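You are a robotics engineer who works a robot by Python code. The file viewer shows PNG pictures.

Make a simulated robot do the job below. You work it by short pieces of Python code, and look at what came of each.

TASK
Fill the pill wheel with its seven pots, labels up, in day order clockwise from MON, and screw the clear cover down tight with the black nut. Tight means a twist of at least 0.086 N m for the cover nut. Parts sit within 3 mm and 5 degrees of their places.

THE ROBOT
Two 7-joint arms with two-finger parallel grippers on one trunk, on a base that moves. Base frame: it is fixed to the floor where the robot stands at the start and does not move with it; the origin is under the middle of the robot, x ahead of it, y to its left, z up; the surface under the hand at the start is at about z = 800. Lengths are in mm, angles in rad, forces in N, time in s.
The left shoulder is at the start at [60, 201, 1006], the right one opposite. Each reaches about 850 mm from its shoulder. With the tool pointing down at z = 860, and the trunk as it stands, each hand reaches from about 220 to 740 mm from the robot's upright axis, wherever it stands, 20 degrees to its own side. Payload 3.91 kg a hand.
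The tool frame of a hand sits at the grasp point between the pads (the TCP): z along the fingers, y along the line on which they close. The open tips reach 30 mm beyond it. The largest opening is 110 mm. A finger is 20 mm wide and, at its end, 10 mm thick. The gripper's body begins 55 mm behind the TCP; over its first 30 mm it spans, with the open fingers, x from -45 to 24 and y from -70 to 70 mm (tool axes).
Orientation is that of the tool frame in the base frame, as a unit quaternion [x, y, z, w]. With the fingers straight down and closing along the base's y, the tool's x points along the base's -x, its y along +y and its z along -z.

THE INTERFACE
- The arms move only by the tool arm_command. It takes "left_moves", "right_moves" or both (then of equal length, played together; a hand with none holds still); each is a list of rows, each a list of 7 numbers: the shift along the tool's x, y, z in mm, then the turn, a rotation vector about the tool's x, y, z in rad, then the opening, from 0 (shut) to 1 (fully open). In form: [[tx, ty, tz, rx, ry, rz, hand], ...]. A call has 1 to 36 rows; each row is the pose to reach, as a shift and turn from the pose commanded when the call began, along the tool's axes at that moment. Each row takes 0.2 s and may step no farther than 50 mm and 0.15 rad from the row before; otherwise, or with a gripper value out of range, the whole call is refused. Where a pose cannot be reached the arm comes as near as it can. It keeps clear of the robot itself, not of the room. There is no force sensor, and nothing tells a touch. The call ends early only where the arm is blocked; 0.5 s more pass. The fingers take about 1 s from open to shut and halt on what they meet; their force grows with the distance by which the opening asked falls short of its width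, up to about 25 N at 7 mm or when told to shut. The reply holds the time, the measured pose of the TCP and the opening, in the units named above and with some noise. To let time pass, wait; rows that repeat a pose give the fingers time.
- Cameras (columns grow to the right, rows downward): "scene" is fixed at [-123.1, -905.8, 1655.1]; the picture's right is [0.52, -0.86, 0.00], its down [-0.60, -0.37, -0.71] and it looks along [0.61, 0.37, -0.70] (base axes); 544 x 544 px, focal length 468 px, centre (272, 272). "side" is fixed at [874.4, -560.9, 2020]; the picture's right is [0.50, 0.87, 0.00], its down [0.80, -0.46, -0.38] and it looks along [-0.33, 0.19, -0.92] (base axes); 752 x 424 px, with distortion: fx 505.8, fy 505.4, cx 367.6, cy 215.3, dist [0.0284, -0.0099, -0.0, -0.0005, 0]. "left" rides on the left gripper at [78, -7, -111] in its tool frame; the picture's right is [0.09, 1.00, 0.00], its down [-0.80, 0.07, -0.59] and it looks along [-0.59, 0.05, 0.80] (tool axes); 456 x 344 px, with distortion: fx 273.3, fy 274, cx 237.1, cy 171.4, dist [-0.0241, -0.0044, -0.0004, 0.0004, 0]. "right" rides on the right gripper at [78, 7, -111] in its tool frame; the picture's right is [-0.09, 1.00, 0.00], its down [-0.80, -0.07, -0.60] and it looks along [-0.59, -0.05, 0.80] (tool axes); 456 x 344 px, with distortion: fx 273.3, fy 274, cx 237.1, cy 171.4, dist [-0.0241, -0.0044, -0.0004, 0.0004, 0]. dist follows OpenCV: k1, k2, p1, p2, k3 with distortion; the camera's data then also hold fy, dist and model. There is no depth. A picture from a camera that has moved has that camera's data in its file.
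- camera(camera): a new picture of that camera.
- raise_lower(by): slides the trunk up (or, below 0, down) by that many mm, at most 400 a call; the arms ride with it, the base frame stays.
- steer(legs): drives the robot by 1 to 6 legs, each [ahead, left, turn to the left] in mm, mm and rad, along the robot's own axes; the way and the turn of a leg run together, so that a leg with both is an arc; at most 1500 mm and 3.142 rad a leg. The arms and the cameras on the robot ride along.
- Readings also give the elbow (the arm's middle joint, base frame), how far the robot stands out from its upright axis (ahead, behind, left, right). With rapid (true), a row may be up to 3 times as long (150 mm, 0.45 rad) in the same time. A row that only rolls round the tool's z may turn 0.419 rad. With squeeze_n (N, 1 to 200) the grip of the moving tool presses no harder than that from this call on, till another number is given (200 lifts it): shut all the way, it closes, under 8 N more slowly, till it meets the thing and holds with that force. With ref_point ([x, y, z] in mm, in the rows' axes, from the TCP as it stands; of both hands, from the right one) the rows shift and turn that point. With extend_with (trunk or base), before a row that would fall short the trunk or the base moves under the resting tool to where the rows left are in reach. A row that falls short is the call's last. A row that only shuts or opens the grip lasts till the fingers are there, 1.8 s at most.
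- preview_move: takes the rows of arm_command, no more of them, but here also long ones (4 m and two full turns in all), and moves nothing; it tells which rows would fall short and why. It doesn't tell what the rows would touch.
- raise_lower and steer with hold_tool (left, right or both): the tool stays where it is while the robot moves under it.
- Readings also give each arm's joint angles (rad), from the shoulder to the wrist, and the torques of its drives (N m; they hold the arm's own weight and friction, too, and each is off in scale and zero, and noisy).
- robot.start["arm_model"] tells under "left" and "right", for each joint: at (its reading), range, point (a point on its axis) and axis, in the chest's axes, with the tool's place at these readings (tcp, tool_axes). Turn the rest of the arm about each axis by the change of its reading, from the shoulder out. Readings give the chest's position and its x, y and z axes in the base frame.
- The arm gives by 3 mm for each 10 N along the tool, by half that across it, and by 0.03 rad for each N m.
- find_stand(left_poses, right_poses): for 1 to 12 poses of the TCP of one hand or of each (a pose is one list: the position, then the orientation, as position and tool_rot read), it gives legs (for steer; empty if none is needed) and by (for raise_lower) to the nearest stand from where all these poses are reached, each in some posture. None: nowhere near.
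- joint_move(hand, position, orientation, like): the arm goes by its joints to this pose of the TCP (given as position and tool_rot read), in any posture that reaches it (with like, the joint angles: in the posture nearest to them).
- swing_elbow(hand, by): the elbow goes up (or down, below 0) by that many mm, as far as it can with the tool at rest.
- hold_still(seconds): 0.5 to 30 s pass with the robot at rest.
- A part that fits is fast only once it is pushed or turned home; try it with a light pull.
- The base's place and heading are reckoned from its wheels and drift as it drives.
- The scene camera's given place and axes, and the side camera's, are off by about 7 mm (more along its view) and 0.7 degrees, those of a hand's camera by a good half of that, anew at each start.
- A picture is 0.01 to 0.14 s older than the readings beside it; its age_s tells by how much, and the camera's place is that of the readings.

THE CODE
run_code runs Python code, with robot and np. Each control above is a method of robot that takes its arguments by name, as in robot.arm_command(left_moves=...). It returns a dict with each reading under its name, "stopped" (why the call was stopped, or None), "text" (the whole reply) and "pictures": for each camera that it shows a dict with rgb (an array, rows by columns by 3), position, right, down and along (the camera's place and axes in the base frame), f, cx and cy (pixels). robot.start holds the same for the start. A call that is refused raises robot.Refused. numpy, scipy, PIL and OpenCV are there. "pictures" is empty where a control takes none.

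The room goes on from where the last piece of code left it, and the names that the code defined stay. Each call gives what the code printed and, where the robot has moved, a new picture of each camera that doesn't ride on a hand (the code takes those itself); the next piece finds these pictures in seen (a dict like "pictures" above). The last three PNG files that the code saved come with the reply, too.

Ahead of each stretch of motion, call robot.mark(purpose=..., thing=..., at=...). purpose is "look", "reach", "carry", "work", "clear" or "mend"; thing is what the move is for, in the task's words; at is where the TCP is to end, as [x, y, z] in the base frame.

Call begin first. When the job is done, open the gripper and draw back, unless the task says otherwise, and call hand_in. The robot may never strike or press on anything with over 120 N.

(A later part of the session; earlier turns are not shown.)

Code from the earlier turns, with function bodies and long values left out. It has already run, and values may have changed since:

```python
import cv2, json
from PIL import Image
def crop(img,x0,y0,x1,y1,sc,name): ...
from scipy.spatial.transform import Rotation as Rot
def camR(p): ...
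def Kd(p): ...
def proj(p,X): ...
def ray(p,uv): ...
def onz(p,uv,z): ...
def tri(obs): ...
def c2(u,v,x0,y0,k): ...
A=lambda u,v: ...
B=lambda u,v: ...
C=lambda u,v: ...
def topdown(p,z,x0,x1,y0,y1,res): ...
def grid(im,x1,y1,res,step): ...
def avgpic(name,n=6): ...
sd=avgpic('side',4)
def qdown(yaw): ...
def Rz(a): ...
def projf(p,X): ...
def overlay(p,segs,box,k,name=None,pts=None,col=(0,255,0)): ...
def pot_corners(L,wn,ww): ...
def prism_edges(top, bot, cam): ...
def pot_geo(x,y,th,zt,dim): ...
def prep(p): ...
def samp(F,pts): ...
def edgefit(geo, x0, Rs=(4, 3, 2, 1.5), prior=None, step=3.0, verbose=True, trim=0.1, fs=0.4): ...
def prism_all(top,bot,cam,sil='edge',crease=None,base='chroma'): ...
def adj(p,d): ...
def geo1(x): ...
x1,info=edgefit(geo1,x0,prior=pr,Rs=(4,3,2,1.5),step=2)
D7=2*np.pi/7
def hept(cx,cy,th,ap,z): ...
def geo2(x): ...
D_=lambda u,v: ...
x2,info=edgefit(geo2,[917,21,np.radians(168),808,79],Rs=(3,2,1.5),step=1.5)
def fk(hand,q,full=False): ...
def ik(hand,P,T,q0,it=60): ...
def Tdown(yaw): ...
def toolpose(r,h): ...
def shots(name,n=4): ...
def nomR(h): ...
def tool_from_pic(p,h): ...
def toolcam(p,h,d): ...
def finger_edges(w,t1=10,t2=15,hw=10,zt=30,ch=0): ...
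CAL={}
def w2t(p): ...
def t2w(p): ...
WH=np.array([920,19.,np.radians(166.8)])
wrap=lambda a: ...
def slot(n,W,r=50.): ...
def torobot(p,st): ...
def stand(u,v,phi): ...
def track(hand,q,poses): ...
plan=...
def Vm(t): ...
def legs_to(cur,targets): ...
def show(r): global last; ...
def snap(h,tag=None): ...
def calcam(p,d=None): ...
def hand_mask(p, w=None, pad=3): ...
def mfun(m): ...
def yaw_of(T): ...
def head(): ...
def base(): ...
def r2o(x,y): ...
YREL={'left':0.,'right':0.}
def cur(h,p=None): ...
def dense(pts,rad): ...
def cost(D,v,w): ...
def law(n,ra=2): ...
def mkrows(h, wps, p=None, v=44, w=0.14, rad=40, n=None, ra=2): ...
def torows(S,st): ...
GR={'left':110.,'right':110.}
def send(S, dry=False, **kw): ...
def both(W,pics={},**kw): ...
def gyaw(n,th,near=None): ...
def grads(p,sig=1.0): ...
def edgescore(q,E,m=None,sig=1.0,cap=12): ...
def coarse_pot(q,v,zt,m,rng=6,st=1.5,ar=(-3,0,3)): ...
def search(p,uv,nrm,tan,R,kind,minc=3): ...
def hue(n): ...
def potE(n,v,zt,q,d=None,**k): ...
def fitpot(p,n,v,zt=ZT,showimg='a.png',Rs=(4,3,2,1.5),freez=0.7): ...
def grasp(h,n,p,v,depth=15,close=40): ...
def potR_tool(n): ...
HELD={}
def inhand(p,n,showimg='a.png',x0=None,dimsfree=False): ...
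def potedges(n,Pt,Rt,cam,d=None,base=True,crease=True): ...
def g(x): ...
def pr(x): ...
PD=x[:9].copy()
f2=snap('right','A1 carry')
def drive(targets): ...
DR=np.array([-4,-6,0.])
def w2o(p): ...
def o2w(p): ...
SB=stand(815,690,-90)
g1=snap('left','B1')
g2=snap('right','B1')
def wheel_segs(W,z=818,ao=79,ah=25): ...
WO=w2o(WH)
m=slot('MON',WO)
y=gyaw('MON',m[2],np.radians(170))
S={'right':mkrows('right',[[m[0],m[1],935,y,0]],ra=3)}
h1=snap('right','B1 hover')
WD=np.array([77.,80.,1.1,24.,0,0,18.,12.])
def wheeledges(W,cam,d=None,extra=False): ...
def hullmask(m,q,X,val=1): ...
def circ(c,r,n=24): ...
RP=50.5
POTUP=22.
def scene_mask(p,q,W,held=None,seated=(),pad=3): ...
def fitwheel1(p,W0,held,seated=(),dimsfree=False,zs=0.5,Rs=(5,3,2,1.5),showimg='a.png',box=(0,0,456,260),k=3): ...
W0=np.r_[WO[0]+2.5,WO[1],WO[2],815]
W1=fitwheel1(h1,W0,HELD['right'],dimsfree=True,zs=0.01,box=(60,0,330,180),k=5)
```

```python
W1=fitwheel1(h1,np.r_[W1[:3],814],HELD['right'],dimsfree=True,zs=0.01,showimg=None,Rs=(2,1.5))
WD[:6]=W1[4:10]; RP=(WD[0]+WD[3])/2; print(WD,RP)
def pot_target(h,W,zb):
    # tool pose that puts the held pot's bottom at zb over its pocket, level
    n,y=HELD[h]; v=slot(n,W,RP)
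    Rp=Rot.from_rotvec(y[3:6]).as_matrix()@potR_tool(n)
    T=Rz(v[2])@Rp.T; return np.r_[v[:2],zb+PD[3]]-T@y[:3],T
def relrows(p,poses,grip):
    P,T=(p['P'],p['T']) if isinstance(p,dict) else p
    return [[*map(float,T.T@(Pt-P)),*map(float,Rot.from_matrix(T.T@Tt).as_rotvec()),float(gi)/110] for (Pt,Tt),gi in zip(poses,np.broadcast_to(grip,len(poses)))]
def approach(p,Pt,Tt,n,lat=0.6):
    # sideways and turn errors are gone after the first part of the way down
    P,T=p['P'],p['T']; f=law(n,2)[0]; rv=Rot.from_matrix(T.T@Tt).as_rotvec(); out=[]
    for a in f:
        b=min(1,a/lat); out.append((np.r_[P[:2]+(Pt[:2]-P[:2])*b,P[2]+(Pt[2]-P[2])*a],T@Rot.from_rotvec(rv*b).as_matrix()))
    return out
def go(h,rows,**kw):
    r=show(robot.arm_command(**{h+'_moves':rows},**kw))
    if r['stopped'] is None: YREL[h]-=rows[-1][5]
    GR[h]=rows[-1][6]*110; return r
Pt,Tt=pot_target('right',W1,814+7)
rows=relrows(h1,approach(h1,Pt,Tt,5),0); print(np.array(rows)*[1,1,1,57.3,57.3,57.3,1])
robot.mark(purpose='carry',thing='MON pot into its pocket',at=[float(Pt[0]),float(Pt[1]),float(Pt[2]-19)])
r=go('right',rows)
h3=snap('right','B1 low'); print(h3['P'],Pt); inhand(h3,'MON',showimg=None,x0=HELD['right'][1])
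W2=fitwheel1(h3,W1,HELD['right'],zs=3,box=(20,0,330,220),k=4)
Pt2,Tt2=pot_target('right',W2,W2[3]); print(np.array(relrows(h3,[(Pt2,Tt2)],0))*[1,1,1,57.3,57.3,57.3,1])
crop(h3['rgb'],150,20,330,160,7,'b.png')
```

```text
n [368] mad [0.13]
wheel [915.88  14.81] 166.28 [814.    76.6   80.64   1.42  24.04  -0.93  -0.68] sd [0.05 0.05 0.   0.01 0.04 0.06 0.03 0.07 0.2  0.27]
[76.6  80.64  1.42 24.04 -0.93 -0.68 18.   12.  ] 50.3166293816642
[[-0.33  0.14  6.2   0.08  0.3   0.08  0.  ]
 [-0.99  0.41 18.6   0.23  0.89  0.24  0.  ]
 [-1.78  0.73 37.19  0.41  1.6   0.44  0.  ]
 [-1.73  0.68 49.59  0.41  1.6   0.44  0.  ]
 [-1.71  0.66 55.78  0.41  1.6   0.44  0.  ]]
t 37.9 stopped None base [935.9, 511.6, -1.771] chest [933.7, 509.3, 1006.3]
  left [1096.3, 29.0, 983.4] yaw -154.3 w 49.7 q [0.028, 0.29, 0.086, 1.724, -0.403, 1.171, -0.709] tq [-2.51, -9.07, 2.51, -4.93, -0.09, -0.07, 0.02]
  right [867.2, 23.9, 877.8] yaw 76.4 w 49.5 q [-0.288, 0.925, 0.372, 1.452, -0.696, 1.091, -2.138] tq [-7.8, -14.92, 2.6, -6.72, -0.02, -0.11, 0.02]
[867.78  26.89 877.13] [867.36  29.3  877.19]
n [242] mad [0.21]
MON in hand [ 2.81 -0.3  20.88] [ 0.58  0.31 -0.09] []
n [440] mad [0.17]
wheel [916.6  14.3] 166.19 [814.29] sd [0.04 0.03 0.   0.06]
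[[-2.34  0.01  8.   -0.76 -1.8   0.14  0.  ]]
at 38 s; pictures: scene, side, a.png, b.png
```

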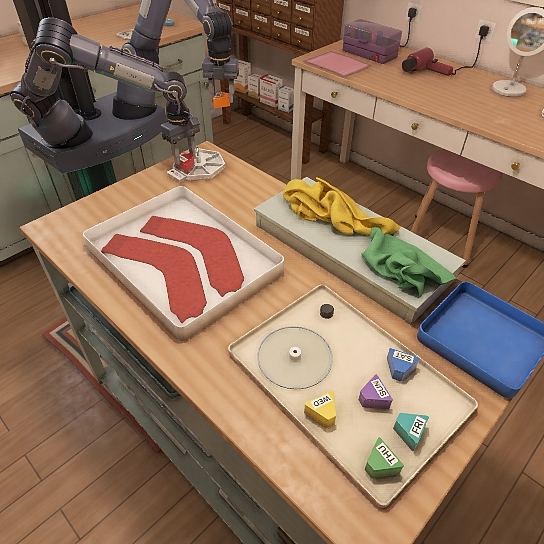

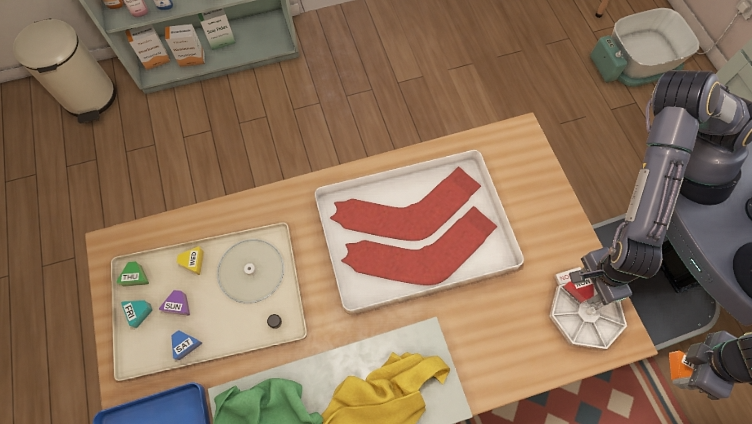

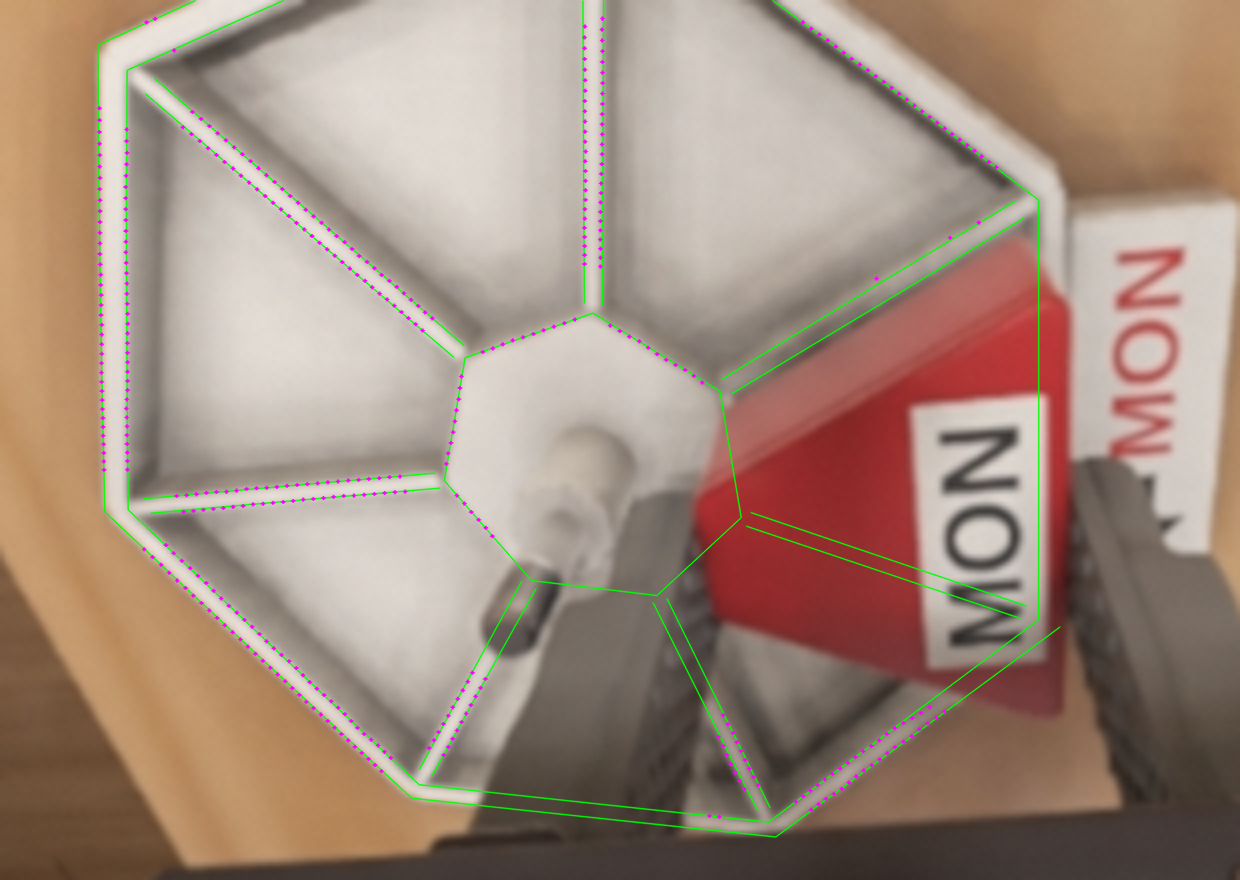

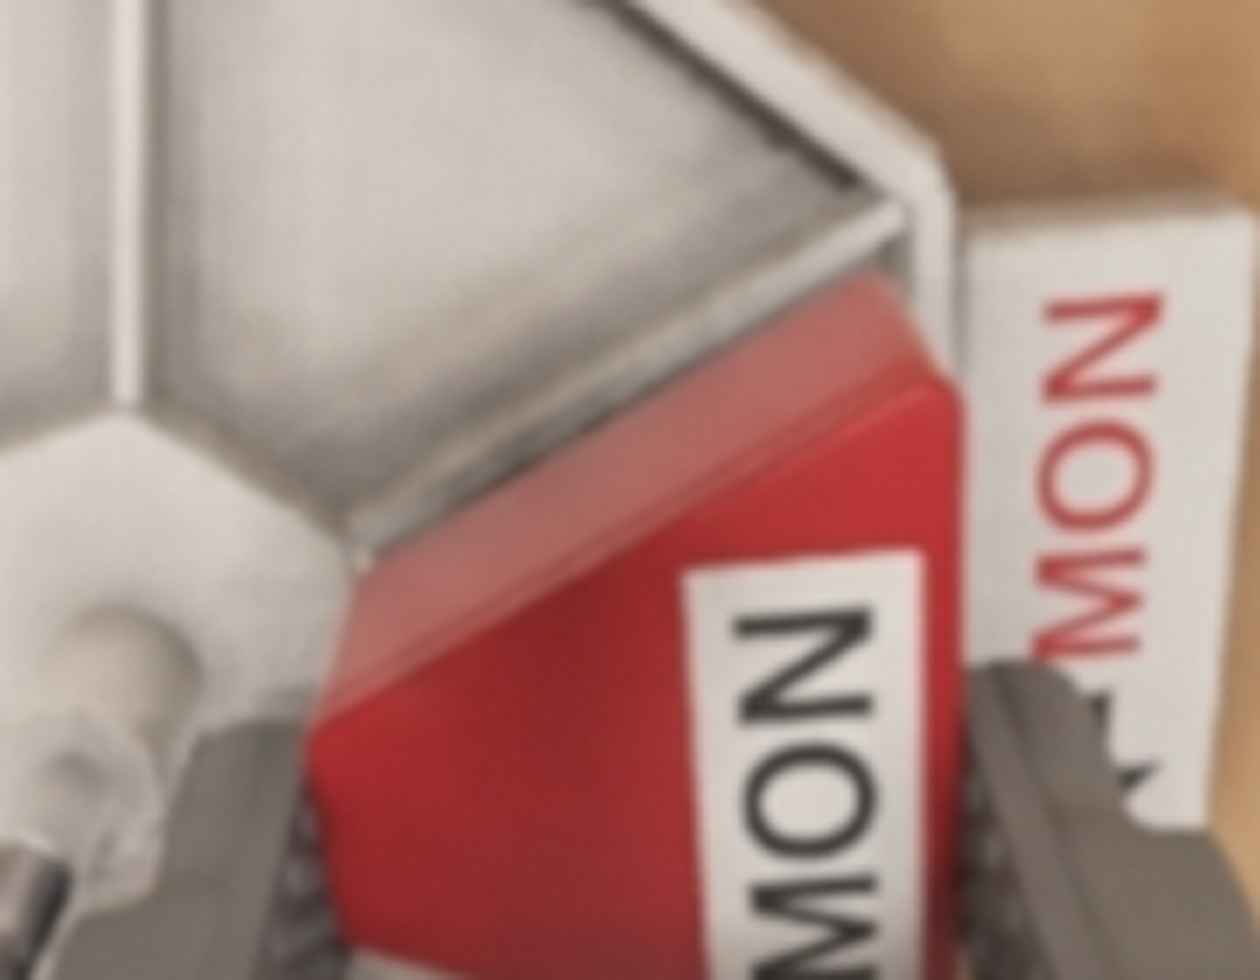

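```python
ims=[]
for p in(f2,g2,h1,h3):
    x=inhand(p,'MON',showimg='t.png',x0=[2.0,-0.2,22.3,0,-0.026,0]); ims.append(np.array(Image.open('t.png'))[60:740,170:740])
    q=toolcam(p,'right',CAL['right']); R=Rot.from_rotvec(x[3:6]).as_matrix()@potR_tool('MON')
    E=potedges('MON',x[:3],R,q['position']); print('   label corners',projf(q,np.array([e[0] for e in E[-4:]])).ravel(),'bottom',x[:3]+R@[0,0,-PD[3]])
import os; os.remove('t.png')
Image.fromarray(np.vstack([np.hstack(ims[:2]),np.hstack(ims[2:])])).save('a.png')
```

```text
n [208] mad [0.14]
MON in hand [ 2.08 -0.2  22.01] [ 0.15 -1.76  0.01] []
   label corners [251.57 167.23 281.01 165.04 281.25  98.14 246.97 101.05] bottom [ 1.04 -0.29 55.88]
n [242] mad [0.14]
MON in hand [ 1.98 -0.17 22.49] [-0.25 -1.54  0.05] []
   label corners [251.55 166.88 280.93 164.83 281.27  98.19 247.05 100.98] bottom [ 1.07 -0.02 56.36]
n [246] mad [0.25]
MON in hand [ 2.04 -0.16 22.36] [-0.23 -1.39  0.16] []
   label corners [251.51 166.89 280.9  164.88 281.41  98.28 247.15 101.01] bottom [ 1.21 -0.03 56.23]
n [242] mad [0.21]
MON in hand [ 2.81 -0.29 20.89] [ 0.58  0.31 -0.09] []
   label corners [251.44 166.65 280.98 164.28 281.48  98.03 246.76 101.14] bottom [ 2.99 -0.64 54.77]
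at 38 s; pictures: a.png
```

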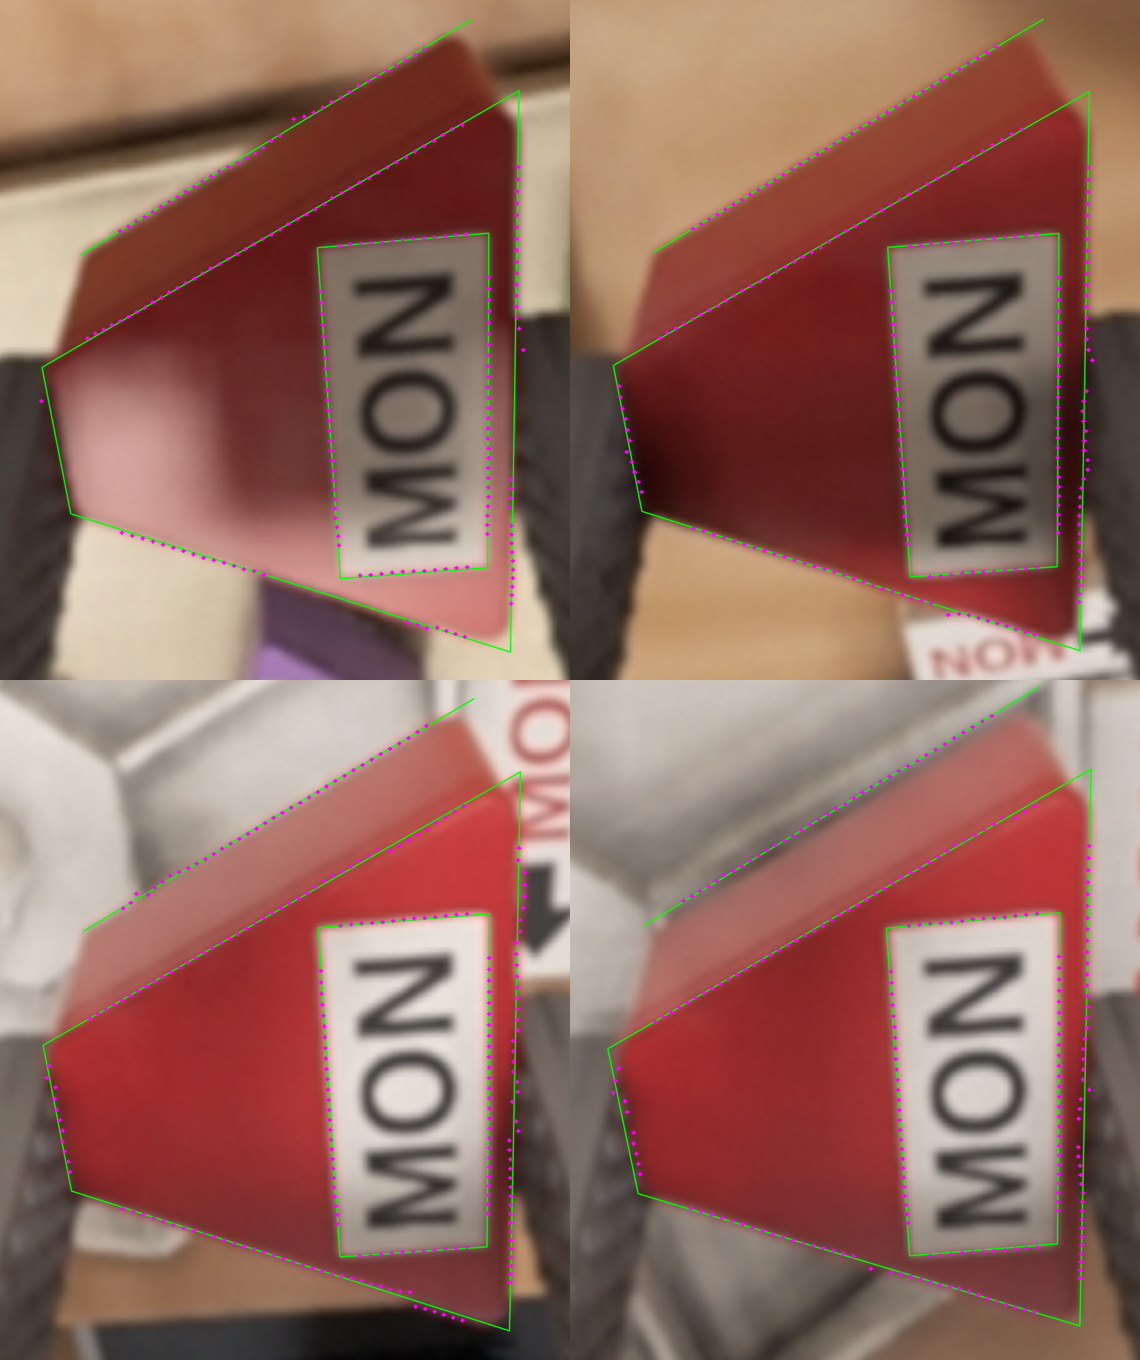

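```python
HELD['right']=('MON',np.array([2.0,-0.17,22.4,0,np.radians(-1.5),0.001]))
def insert_rows(h,p,W,depth,zs=None):
    P0_,T0_=pot_target(h,W,W[3]); hgt=p['P'][2]-P0_[2]
    print('sideways fix',p['T'].T@(P0_+[0,0,hgt]-p['P']),'height over rim',hgt.round(1))
    zs=[hgt-1,hgt-3,1,-3,-7,-depth+2,-depth] if zs is None else zs
    return relrows(p,[(P0_+[0,0,z],T0_) for z in zs],0)
rows=insert_rows('right',h3,W2,13); print(np.array(rows)*[1,1,1,57.3,57.3,57.3,1])
r=go('right',rows)
h4=snap('right','B1 in'); print(h4['P']-h3['P'],h4['rd'][0]-h3['rd'][0])
H=HELD['right']; inhand(h4,'MON',showimg=None,x0=H[1]); HELD['right']=H
W3=fitwheel1(h4,W2,HELD['right'],zs=3,box=(20,0,330,220),k=4)
Pt2,Tt2=pot_target('right',W3,W3[3]); print(np.array(relrows(h4,[(Pt2,Tt2)],0))*[1,1,1,57.3,57.3,57.3,1])
crop(h4['rgb'],150,20,330,160,7,'b.png')
```

```text
sideways fix [-2.01  0.08 -0.05] height over rim 6.6
[[-2.04  0.08  0.95 -0.18  0.01 -0.    0.  ]
 [-2.09  0.09  2.95 -0.18  0.01 -0.    0.  ]
 [-2.16  0.09  5.56 -0.18  0.01 -0.    0.  ]
 [-2.26  0.11  9.56 -0.18  0.01 -0.    0.  ]
 [-2.37  0.12 13.56 -0.18  0.01 -0.    0.  ]
 [-2.47  0.13 17.56 -0.18  0.01 -0.    0.  ]
 [-2.52  0.14 19.56 -0.18  0.01 -0.    0.  ]]
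t 39.5 stopped None base [935.9, 511.6, -1.771] chest [933.6, 509.3, 1006.4]
  left [1096.2, 29.1, 983.5] yaw -154.3 w 49.7 q [0.028, 0.29, 0.086, 1.724, -0.403, 1.171, -0.709] tq [-3.03, -8.33, 2.36, -4.8, -0.04, -0.07, 0.0]
  right [867.4, 28.0, 860.0] yaw 76.4 w 49.5 q [-0.286, 0.951, 0.358, 1.473, -0.717, 1.049, -2.121] tq [-8.64, -12.27, 2.63, -4.21, 0.37, -0.16, 0.03]
[  0.8    1.55 -15.95] [  0.2   4.1 -17.8]
n [230] mad [0.24]
MON in hand [ 2.6  -0.28 21.23] [ 0.48 -0.11 -0.07] []
n [454] mad [0.21]
wheel [916.9   13.82] 166.19 [816.55] sd [0.04 0.03 0.   0.06]
[[  0.39   0.07 -11.59  -0.03  -0.02   0.08   0.  ]]
at 40 s; pictures: scene, side, a.png, b.png
```

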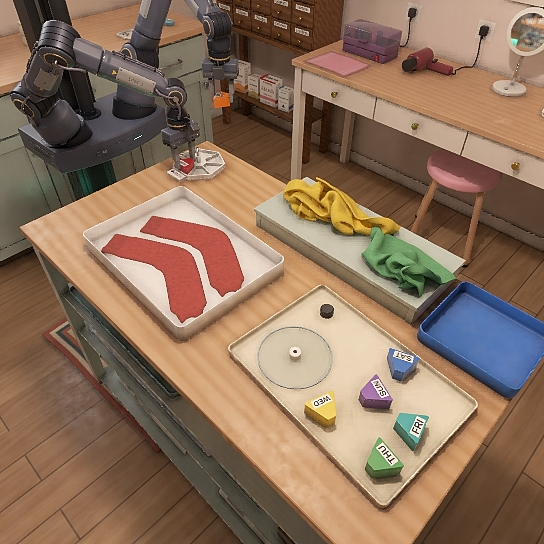

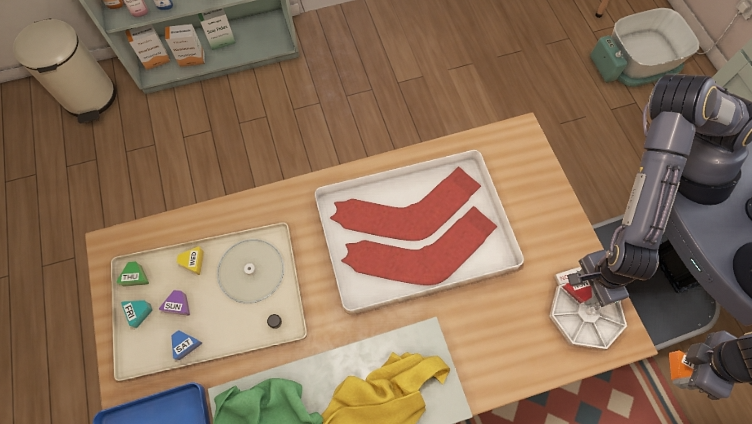

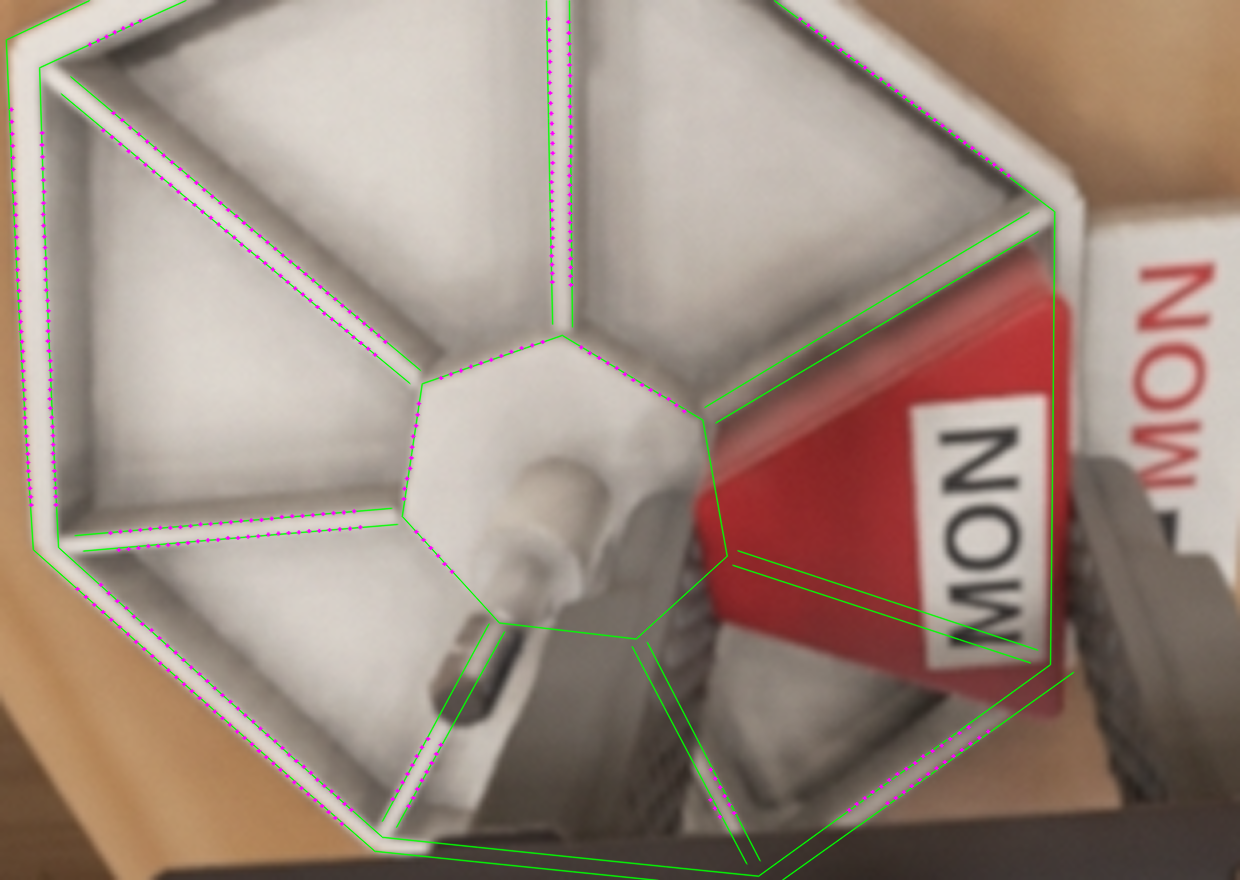

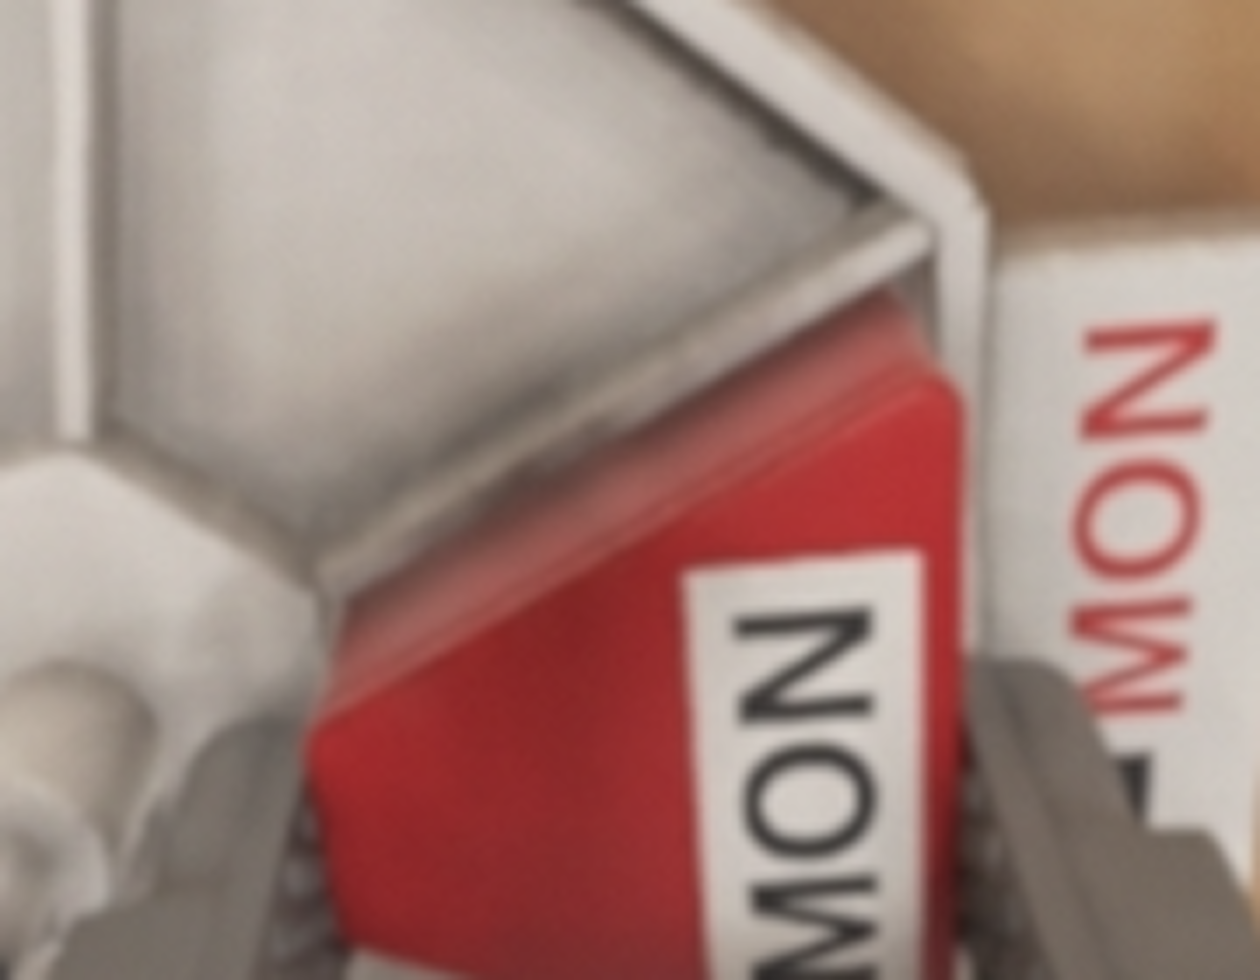

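```python
plan['THU']=('right',-1)
DEPTH=11.7; POTUP=PD[3]-DEPTH
WO=np.r_[W2[:3],814.3]
def release_path(h,p,dest,yaw,op=58,op2=62,up=62,v=44):
    P,T,y=cur(h,p); GR[h]=op
    ps,st=mkrows(h,[[P[0],P[1],P[2]+up+25,y,op],[dest[0],dest[1],dest[2],yaw,op2]],p,rad=25,v=v)
    return np.vstack([np.r_[P,y,op],ps]),st
def delayed(h,wps,n,k,p=None,**kw):
    ps,st=mkrows(h,wps,p,n=max(n-k,len(mkrows(h,wps,p,**kw)[0])),**kw)
    return np.vstack([np.tile(np.r_[st[0],st[2],GR[h]],(k,1)),ps]),st
def torows(S,st):
    P,T,y0=st; rows=[];prev=np.zeros(3); hd=yaw_of(T)-y0
    tilt=Rot.from_matrix(Tdown(yaw_of(T)).T@T).as_rotvec()
    for i,s_ in enumerate(S):
        dist=np.linalg.norm(s_[:3]-P); k=0. if i==len(S)-1 and dist>1 else float(np.clip(1.6-dist/50,0,1))   # level out only once under way
        Tt=Tdown(hd+s_[3])@Rot.from_rotvec(tilt*k).as_matrix()
        rv=Rot.from_matrix(T.T@Tt).as_rotvec(); an=np.linalg.norm(rv)
        if an>1e-6:
            c=[rv,rv*(1-2*np.pi/an)]; rv=min(c,key=lambda z:np.linalg.norm(z-prev))
        prev=rv; rows.append([*[round(float(z),4) for z in T.T@(s_[:3]-P)],*[round(float(z),6) for z in rv],round(float(np.clip(s_[4]/110,0,1)),4)])
    return rows
cr=r2o(460,-200)
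SR=release_path('right',h4,[cr[0],cr[1],985],np.radians(95),op2=58)
t=slot('TUE',WO,RP); y=gyaw('TUE',t[2],YREL['left'])
SL=delayed('left',[[t[0],t[1],925,y,0]],len(SR[0]),4)
print(np.array(torows(*SR)));print(np.array(torows(*SL)))
robot.mark(purpose='carry',thing='TUE pot over its pocket (the right hand lets go of MON)',at=[float(t[0]),float(t[1]),925.])
r=send({'right':SR,'left':SL})
i1=snap('left','B1 hover'); inhand(i1,'TUE',showimg='b.png',x0=HELD['left'][1])
W4=fitwheel1(i1,WO,HELD['left'],seated=['MON'],zs=3)
```

```text
[[   0.      0.      0.     -0.     -0.      0.      0.53]
 [   0.39   -0.01  -14.6    -0.     -0.      0.      0.53]
 [   1.16   -0.02  -43.79   -0.     -0.01   -0.      0.53]
 [   1.71    8.14  -83.78   -0.     -0.03    0.05    0.53]
 [   0.53   30.37  -91.89   -0.     -0.03    0.19    0.53]
 [  -0.77   52.6   -95.48   -0.     -0.03    0.33    0.53]
 [  -2.07   74.84  -99.08   -0.01   -0.03    0.47    0.53]
 [  -3.36   97.07 -102.68   -0.01   -0.03    0.61    0.53]
 [  -4.66  119.31 -106.28   -0.01   -0.03    0.75    0.53]
 [  -5.96  141.54 -109.87   -0.01   -0.02    0.89    0.53]
 [  -7.26  163.78 -113.47   -0.01   -0.02    1.03    0.53]
 [  -8.55  186.01 -117.07   -0.02   -0.02    1.17    0.53]
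 [  -9.85  208.25 -120.66   -0.02   -0.02    1.31    0.53]
 [ -10.72  223.07 -123.06   -0.02   -0.02    1.4     0.53]
 [ -11.15  230.48 -124.26   -0.02   -0.02    1.45    0.53]]
[[   0.      0.      0.     -0.     -0.     -0.      0.  ]
 [   0.      0.      0.     -0.     -0.     -0.      0.  ]
 [   0.      0.      0.     -0.     -0.     -0.      0.  ]
 [   0.      0.      0.     -0.     -0.     -0.      0.  ]
 [  -6.19   -4.25    2.22    0.     -0.      0.      0.  ]
 [ -18.56  -12.75    6.65    0.     -0.      0.      0.  ]
 [ -37.12  -25.5    13.3     0.      0.      0.      0.  ]
 [ -55.68  -38.25   19.95    0.      0.01    0.01    0.  ]
 [ -74.23  -50.99   26.6     0.      0.01    0.01    0.  ]
 [ -92.79  -63.74   33.26    0.      0.01    0.01    0.  ]
 [-111.35  -76.49   39.91    0.      0.01    0.01    0.  ]
 [-129.91  -89.24   46.56    0.      0.01    0.01    0.  ]
 [-148.47 -101.99   53.21    0.      0.01    0.01    0.  ]
 [-160.84 -110.49   57.64    0.      0.01    0.02    0.  ]
 [-167.03 -114.74   59.86    0.      0.01    0.02    0.  ]]
rows 15 preview: every row is in reach
t 44.0 stopped None base [935.9, 511.6, -1.771] chest [933.4, 509.6, 1006.2]
  left [893.4, 61.9, 926.0] yaw -155.3 w 49.7 q [-0.339, 0.632, 0.157, 1.674, -0.466, 1.059, -0.197] tq [-3.42, -11.1, 2.51, -4.59, -0.01, 0.01, 0.02]
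  right [646.7, 96.5, 981.0] yaw -6.2 w 57.8 q [-0.07, 0.389, 0.11, 1.66, -0.415, 1.187, -1.307] tq [-6.22, -10.23, 1.93, -7.41, -0.04, -0.05, 0.06]
n [251] mad [0.17]
TUE in hand [ 0.19  0.12 13.05] [ 0.23  0.12 -0.24] []
n [379] mad [0.18]
wheel [914.8   10.13] 166.36 [813.41] sd [0.03 0.06 0.   0.11]
at 44 s; pictures: scene, side, b.png, a.png
```

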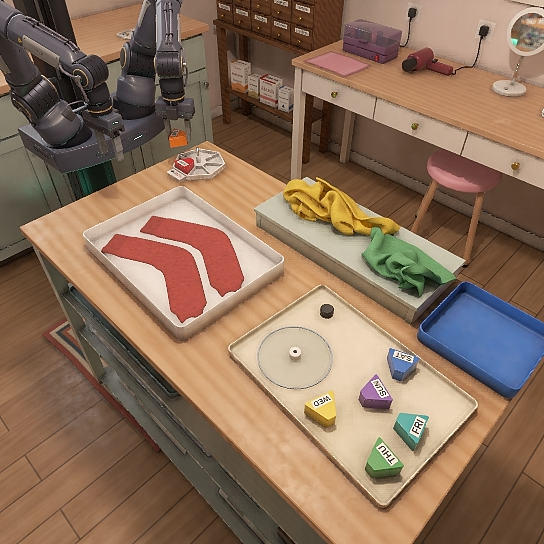

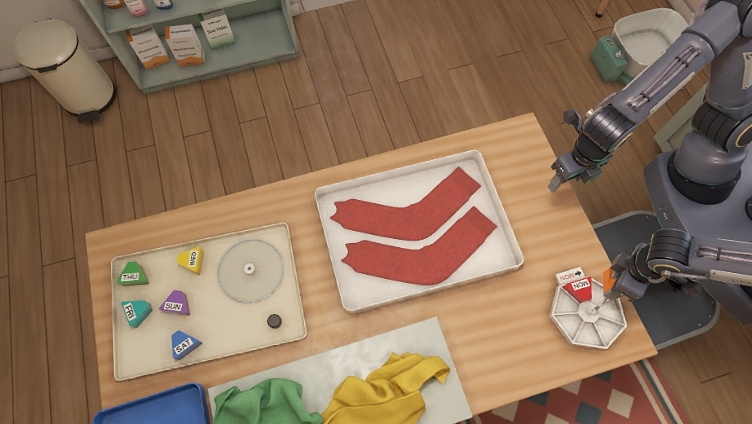

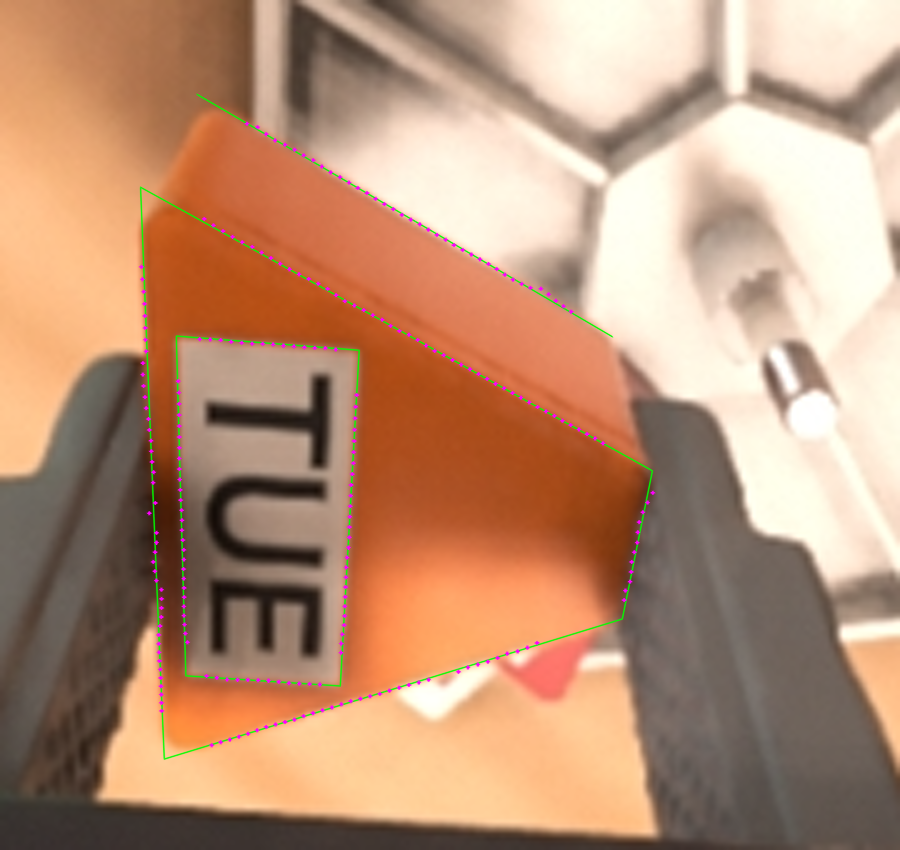

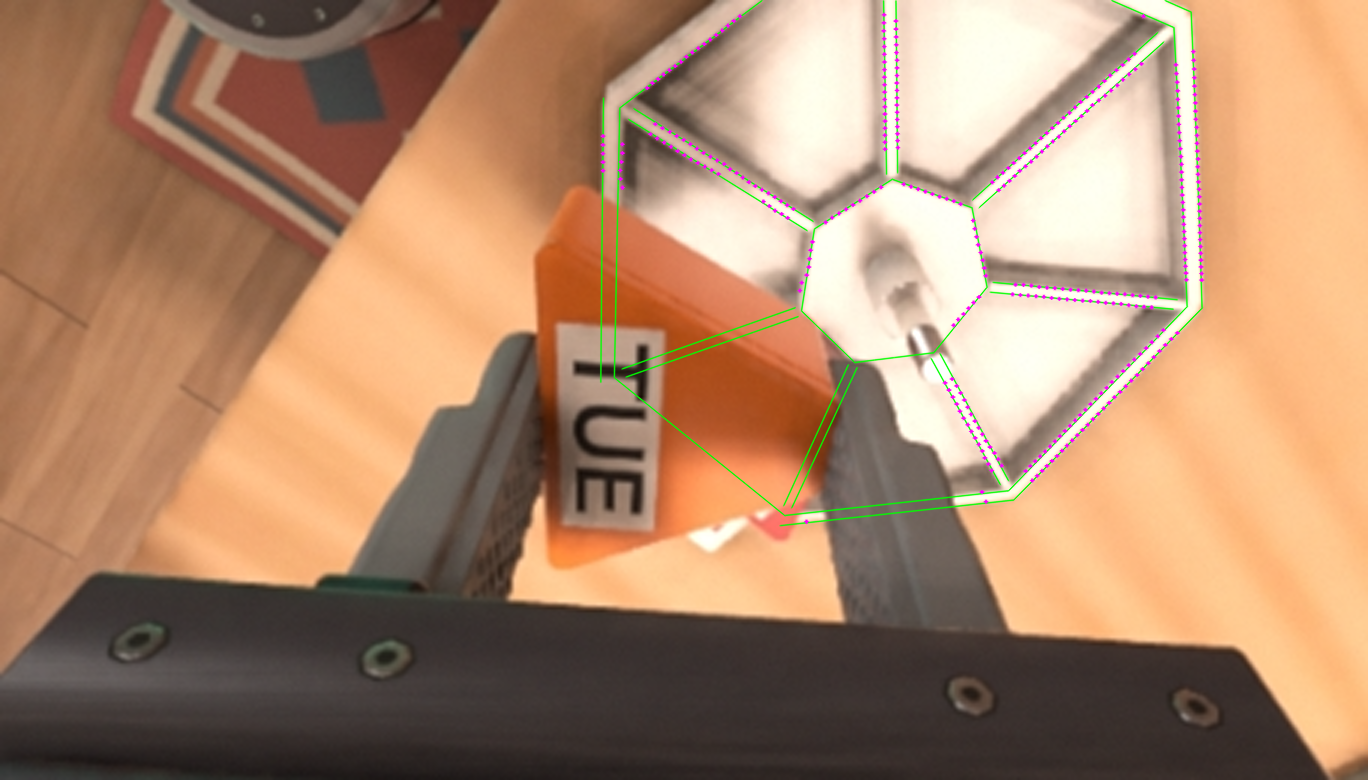

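```python
def sidewheel(pic,seated=(),x0=None):
    p=dict(pic); prep(p); q=adj(p,x1[26:32]); W=np.r_[x2[:4]] if x0 is None else x0
    m=np.zeros(p['rgb'].shape[:2],np.uint8)
    for n in seated:
        t,b=pot_geo(*slot(n,W,RP),W[3]+POTUP,[*PD[:3],POTUP]); hullmask(m,q,np.vstack([t,b]))
    mf=mfun(cv2.dilate(m,np.ones((3,3),np.uint8)))
    def g(x):
        o=hept(x[0],x[1],x[2],x2[4],x2[3]); h=hept(x[0],x[1],x[2],30,x2[3]); E=[]
        for i in range(7): E+=[(o[i],o[(i+1)%7],'ridge'),(h[i],o[i],'ridge')]
        return [(q,E,mf)]
    x,info=edgefit(g,W[:3],Rs=(2,1.5),step=1.5,verbose=False); print('side: wheel',x[:2],np.degrees(x[2]).round(2)); return x
sidewheel(sd); sidewheel(seen['side'],['MON'])
def clean_held(h):
    n,y=HELD[h]; y=y.copy(); 
    b=y[:3]+Rot.from_rotvec(y[3:6]).as_matrix()@[0,0,PD[3]]
    y[3]=0; y[5]*=0.5; HELD[h]=(n,y)
clean_held('left')
def low(h,p,W,hgt=7,n=5):
    Pt,Tt=pot_target(h,W,W[3]+hgt)
    rows=relrows(p,approach(p,Pt,Tt,n,0.45),0); print(np.array(rows[-1])*[1,1,1,57.3,57.3,57.3,1])
    robot.mark(purpose='carry',thing=HELD[h][0]+' pot into its pocket',at=[float(Pt[0]),float(Pt[1]),float(Pt[2]-hgt-DEPTH)])
    return go(h,rows)
r=low('left',i1,W4)
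i2=snap('left','B1 low')
W5=fitwheel1(i2,W4,HELD['left'],seated=['MON'],zs=3,box=(150,0,456,220),k=4)
rows=insert_rows('left',i2,W5,13); print(np.array(rows)*[1,1,1,57.3,57.3,57.3,1])
```

```text
side: wheel [921.28  22.32] 166.76
side: wheel [921.13  22.19] 166.89
[-3.07  4.58 57.04 -0.13 -0.25 -0.09  0.  ]
t 45.3 stopped None base [935.9, 511.6, -1.771] chest [933.4, 510.0, 1006.3]
  left [892.4, 53.5, 871.3] yaw -155.3 w 49.7 q [-0.321, 0.733, 0.115, 1.709, -0.52, 0.908, -0.168] tq [-3.54, -10.02, 1.73, -3.51, -0.18, -0.16, 0.04]
  right [646.6, 96.9, 981.3] yaw -6.2 w 57.8 q [-0.07, 0.387, 0.11, 1.66, -0.417, 1.187, -1.307] tq [-5.74, -9.77, 1.94, -7.28, 0.0, -0.19, 0.03]
n [430] mad [0.25]
wheel [914.57  10.06] 166.23 [815.] sd [0.03 0.04 0.   0.06]
sideways fix [ 1.1  -1.57 -0.02] height over rim 8.8
[[ 1.1  -1.58  0.98  0.56  0.38 -0.01  0.  ]
 [ 1.12 -1.6   2.97  0.56  0.38 -0.01  0.  ]
 [ 1.16 -1.64  7.8   0.56  0.38 -0.01  0.  ]
 [ 1.2  -1.68 11.8   0.56  0.38 -0.01  0.  ]
 [ 1.23 -1.72 15.8   0.56  0.38 -0.01  0.  ]
 [ 1.27 -1.76 19.8   0.56  0.38 -0.01  0.  ]
 [ 1.29 -1.78 21.8   0.56  0.38 -0.01  0.  ]]
at 45 s; pictures: scene, side, a.png
```

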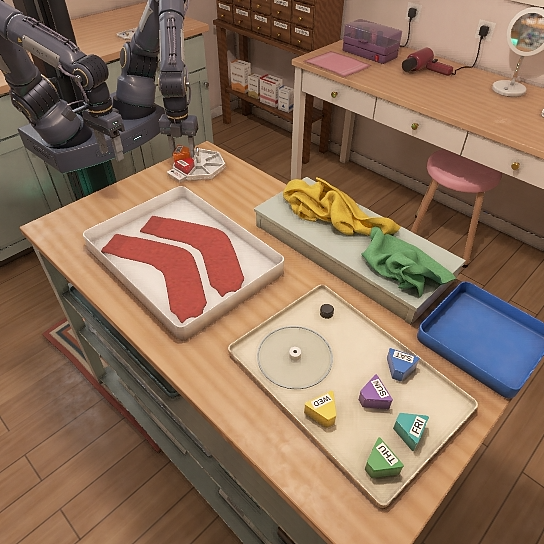

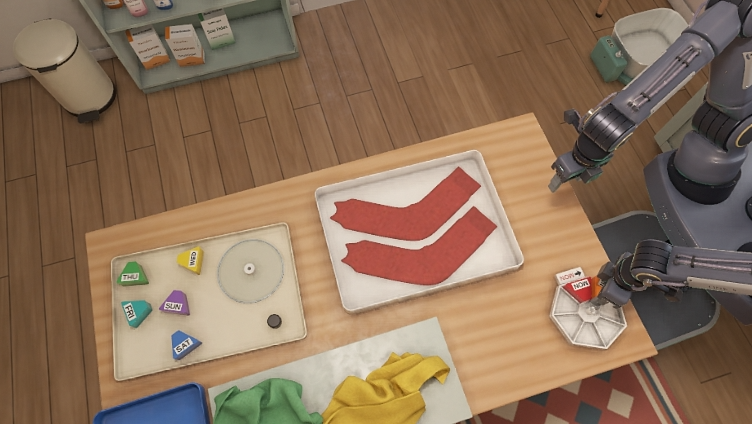

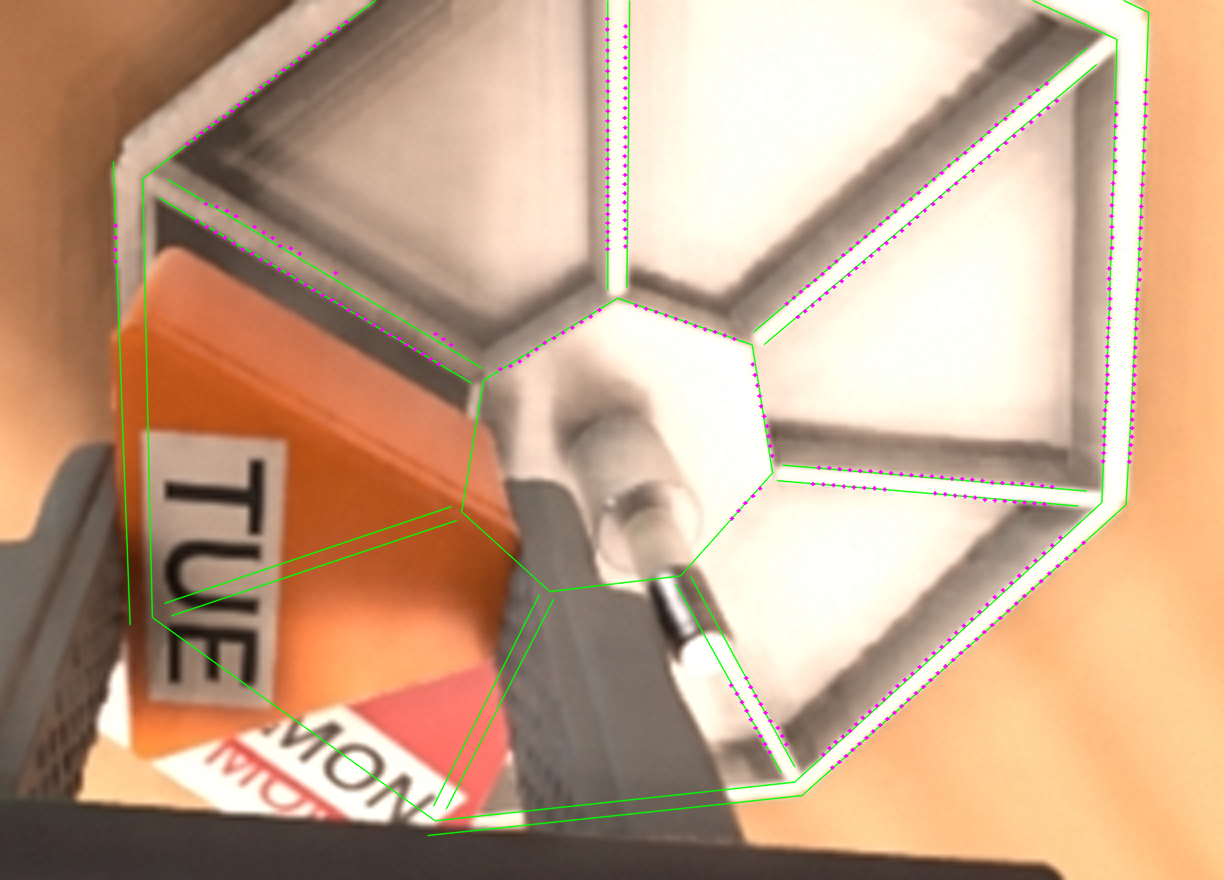

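```python
def status(h,p,W,seated,showimg=None):
    W_=fitwheel1(p,W,HELD[h],seated=seated,zs=3,showimg=showimg,Rs=(4,2.5,1.5))
    Pt,Tt=pot_target(h,W_,W_[3]); n,y=HELD[h]
    Rp=p['T']@Rot.from_rotvec(y[3:6]).as_matrix()@potR_tool(n); b=p['P']+p['T']@y[:3]+Rp@[0,0,-PD[3]]
    v=slot(n,W_,RP); e=Rz(-v[2])@(b-np.r_[v[:2],W_[3]])
    print('pot bottom vs pocket: outward %.2f, sideways %.2f, height %.2f; turn'%tuple(e),np.degrees(Rot.from_matrix(Rz(-v[2])@Rp).as_rotvec()))
    return W_,e
status('left',i2,W5,['MON'])
rows=insert_rows('left',i2,W5,13,zs=[7.5,5,2,-1,-3])
r=go('left',rows)
i3=snap('left','B1 enter'); W6,e=status('left',i3,W5,['MON'],'a.png')
```

```text
n [428] mad [0.25]
wheel [914.57  10.06] 166.24 [815.] sd [0.03 0.04 0.   0.06]
pot bottom vs pocket: outward -2.02, sideways 1.41, height 8.83; turn [ 0.38  0.56 -0.02]
sideways fix [ 1.1  -1.57 -0.02] height over rim 8.8
t 46.5 stopped None base [935.9, 511.6, -1.771] chest [934.1, 511.4, 1006.8]
  left [891.4, 54.8, 870.0] yaw -154.8 w 49.8 q [-0.333, 0.733, 0.105, 1.719, -0.534, 0.888, -0.145] tq [-1.58, -0.31, 0.1, 2.2, 0.97, -0.16, -0.04]
  right [648.4, 96.7, 980.6] yaw -6.2 w 57.8 q [-0.07, 0.393, 0.11, 1.656, -0.417, 1.185, -1.309] tq [-5.65, -9.95, 1.87, -7.5, 0.02, -0.08, 0.03]
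n [428] mad [0.27]
wheel [914.12   9.98] 166.37 [815.69] sd [0.02 0.04 0.   0.06]
pot bottom vs pocket: outward -1.59, sideways 1.24, height 7.34; turn [0.69 1.55 0.32]
at 46 s; pictures: scene, side, a.png
```

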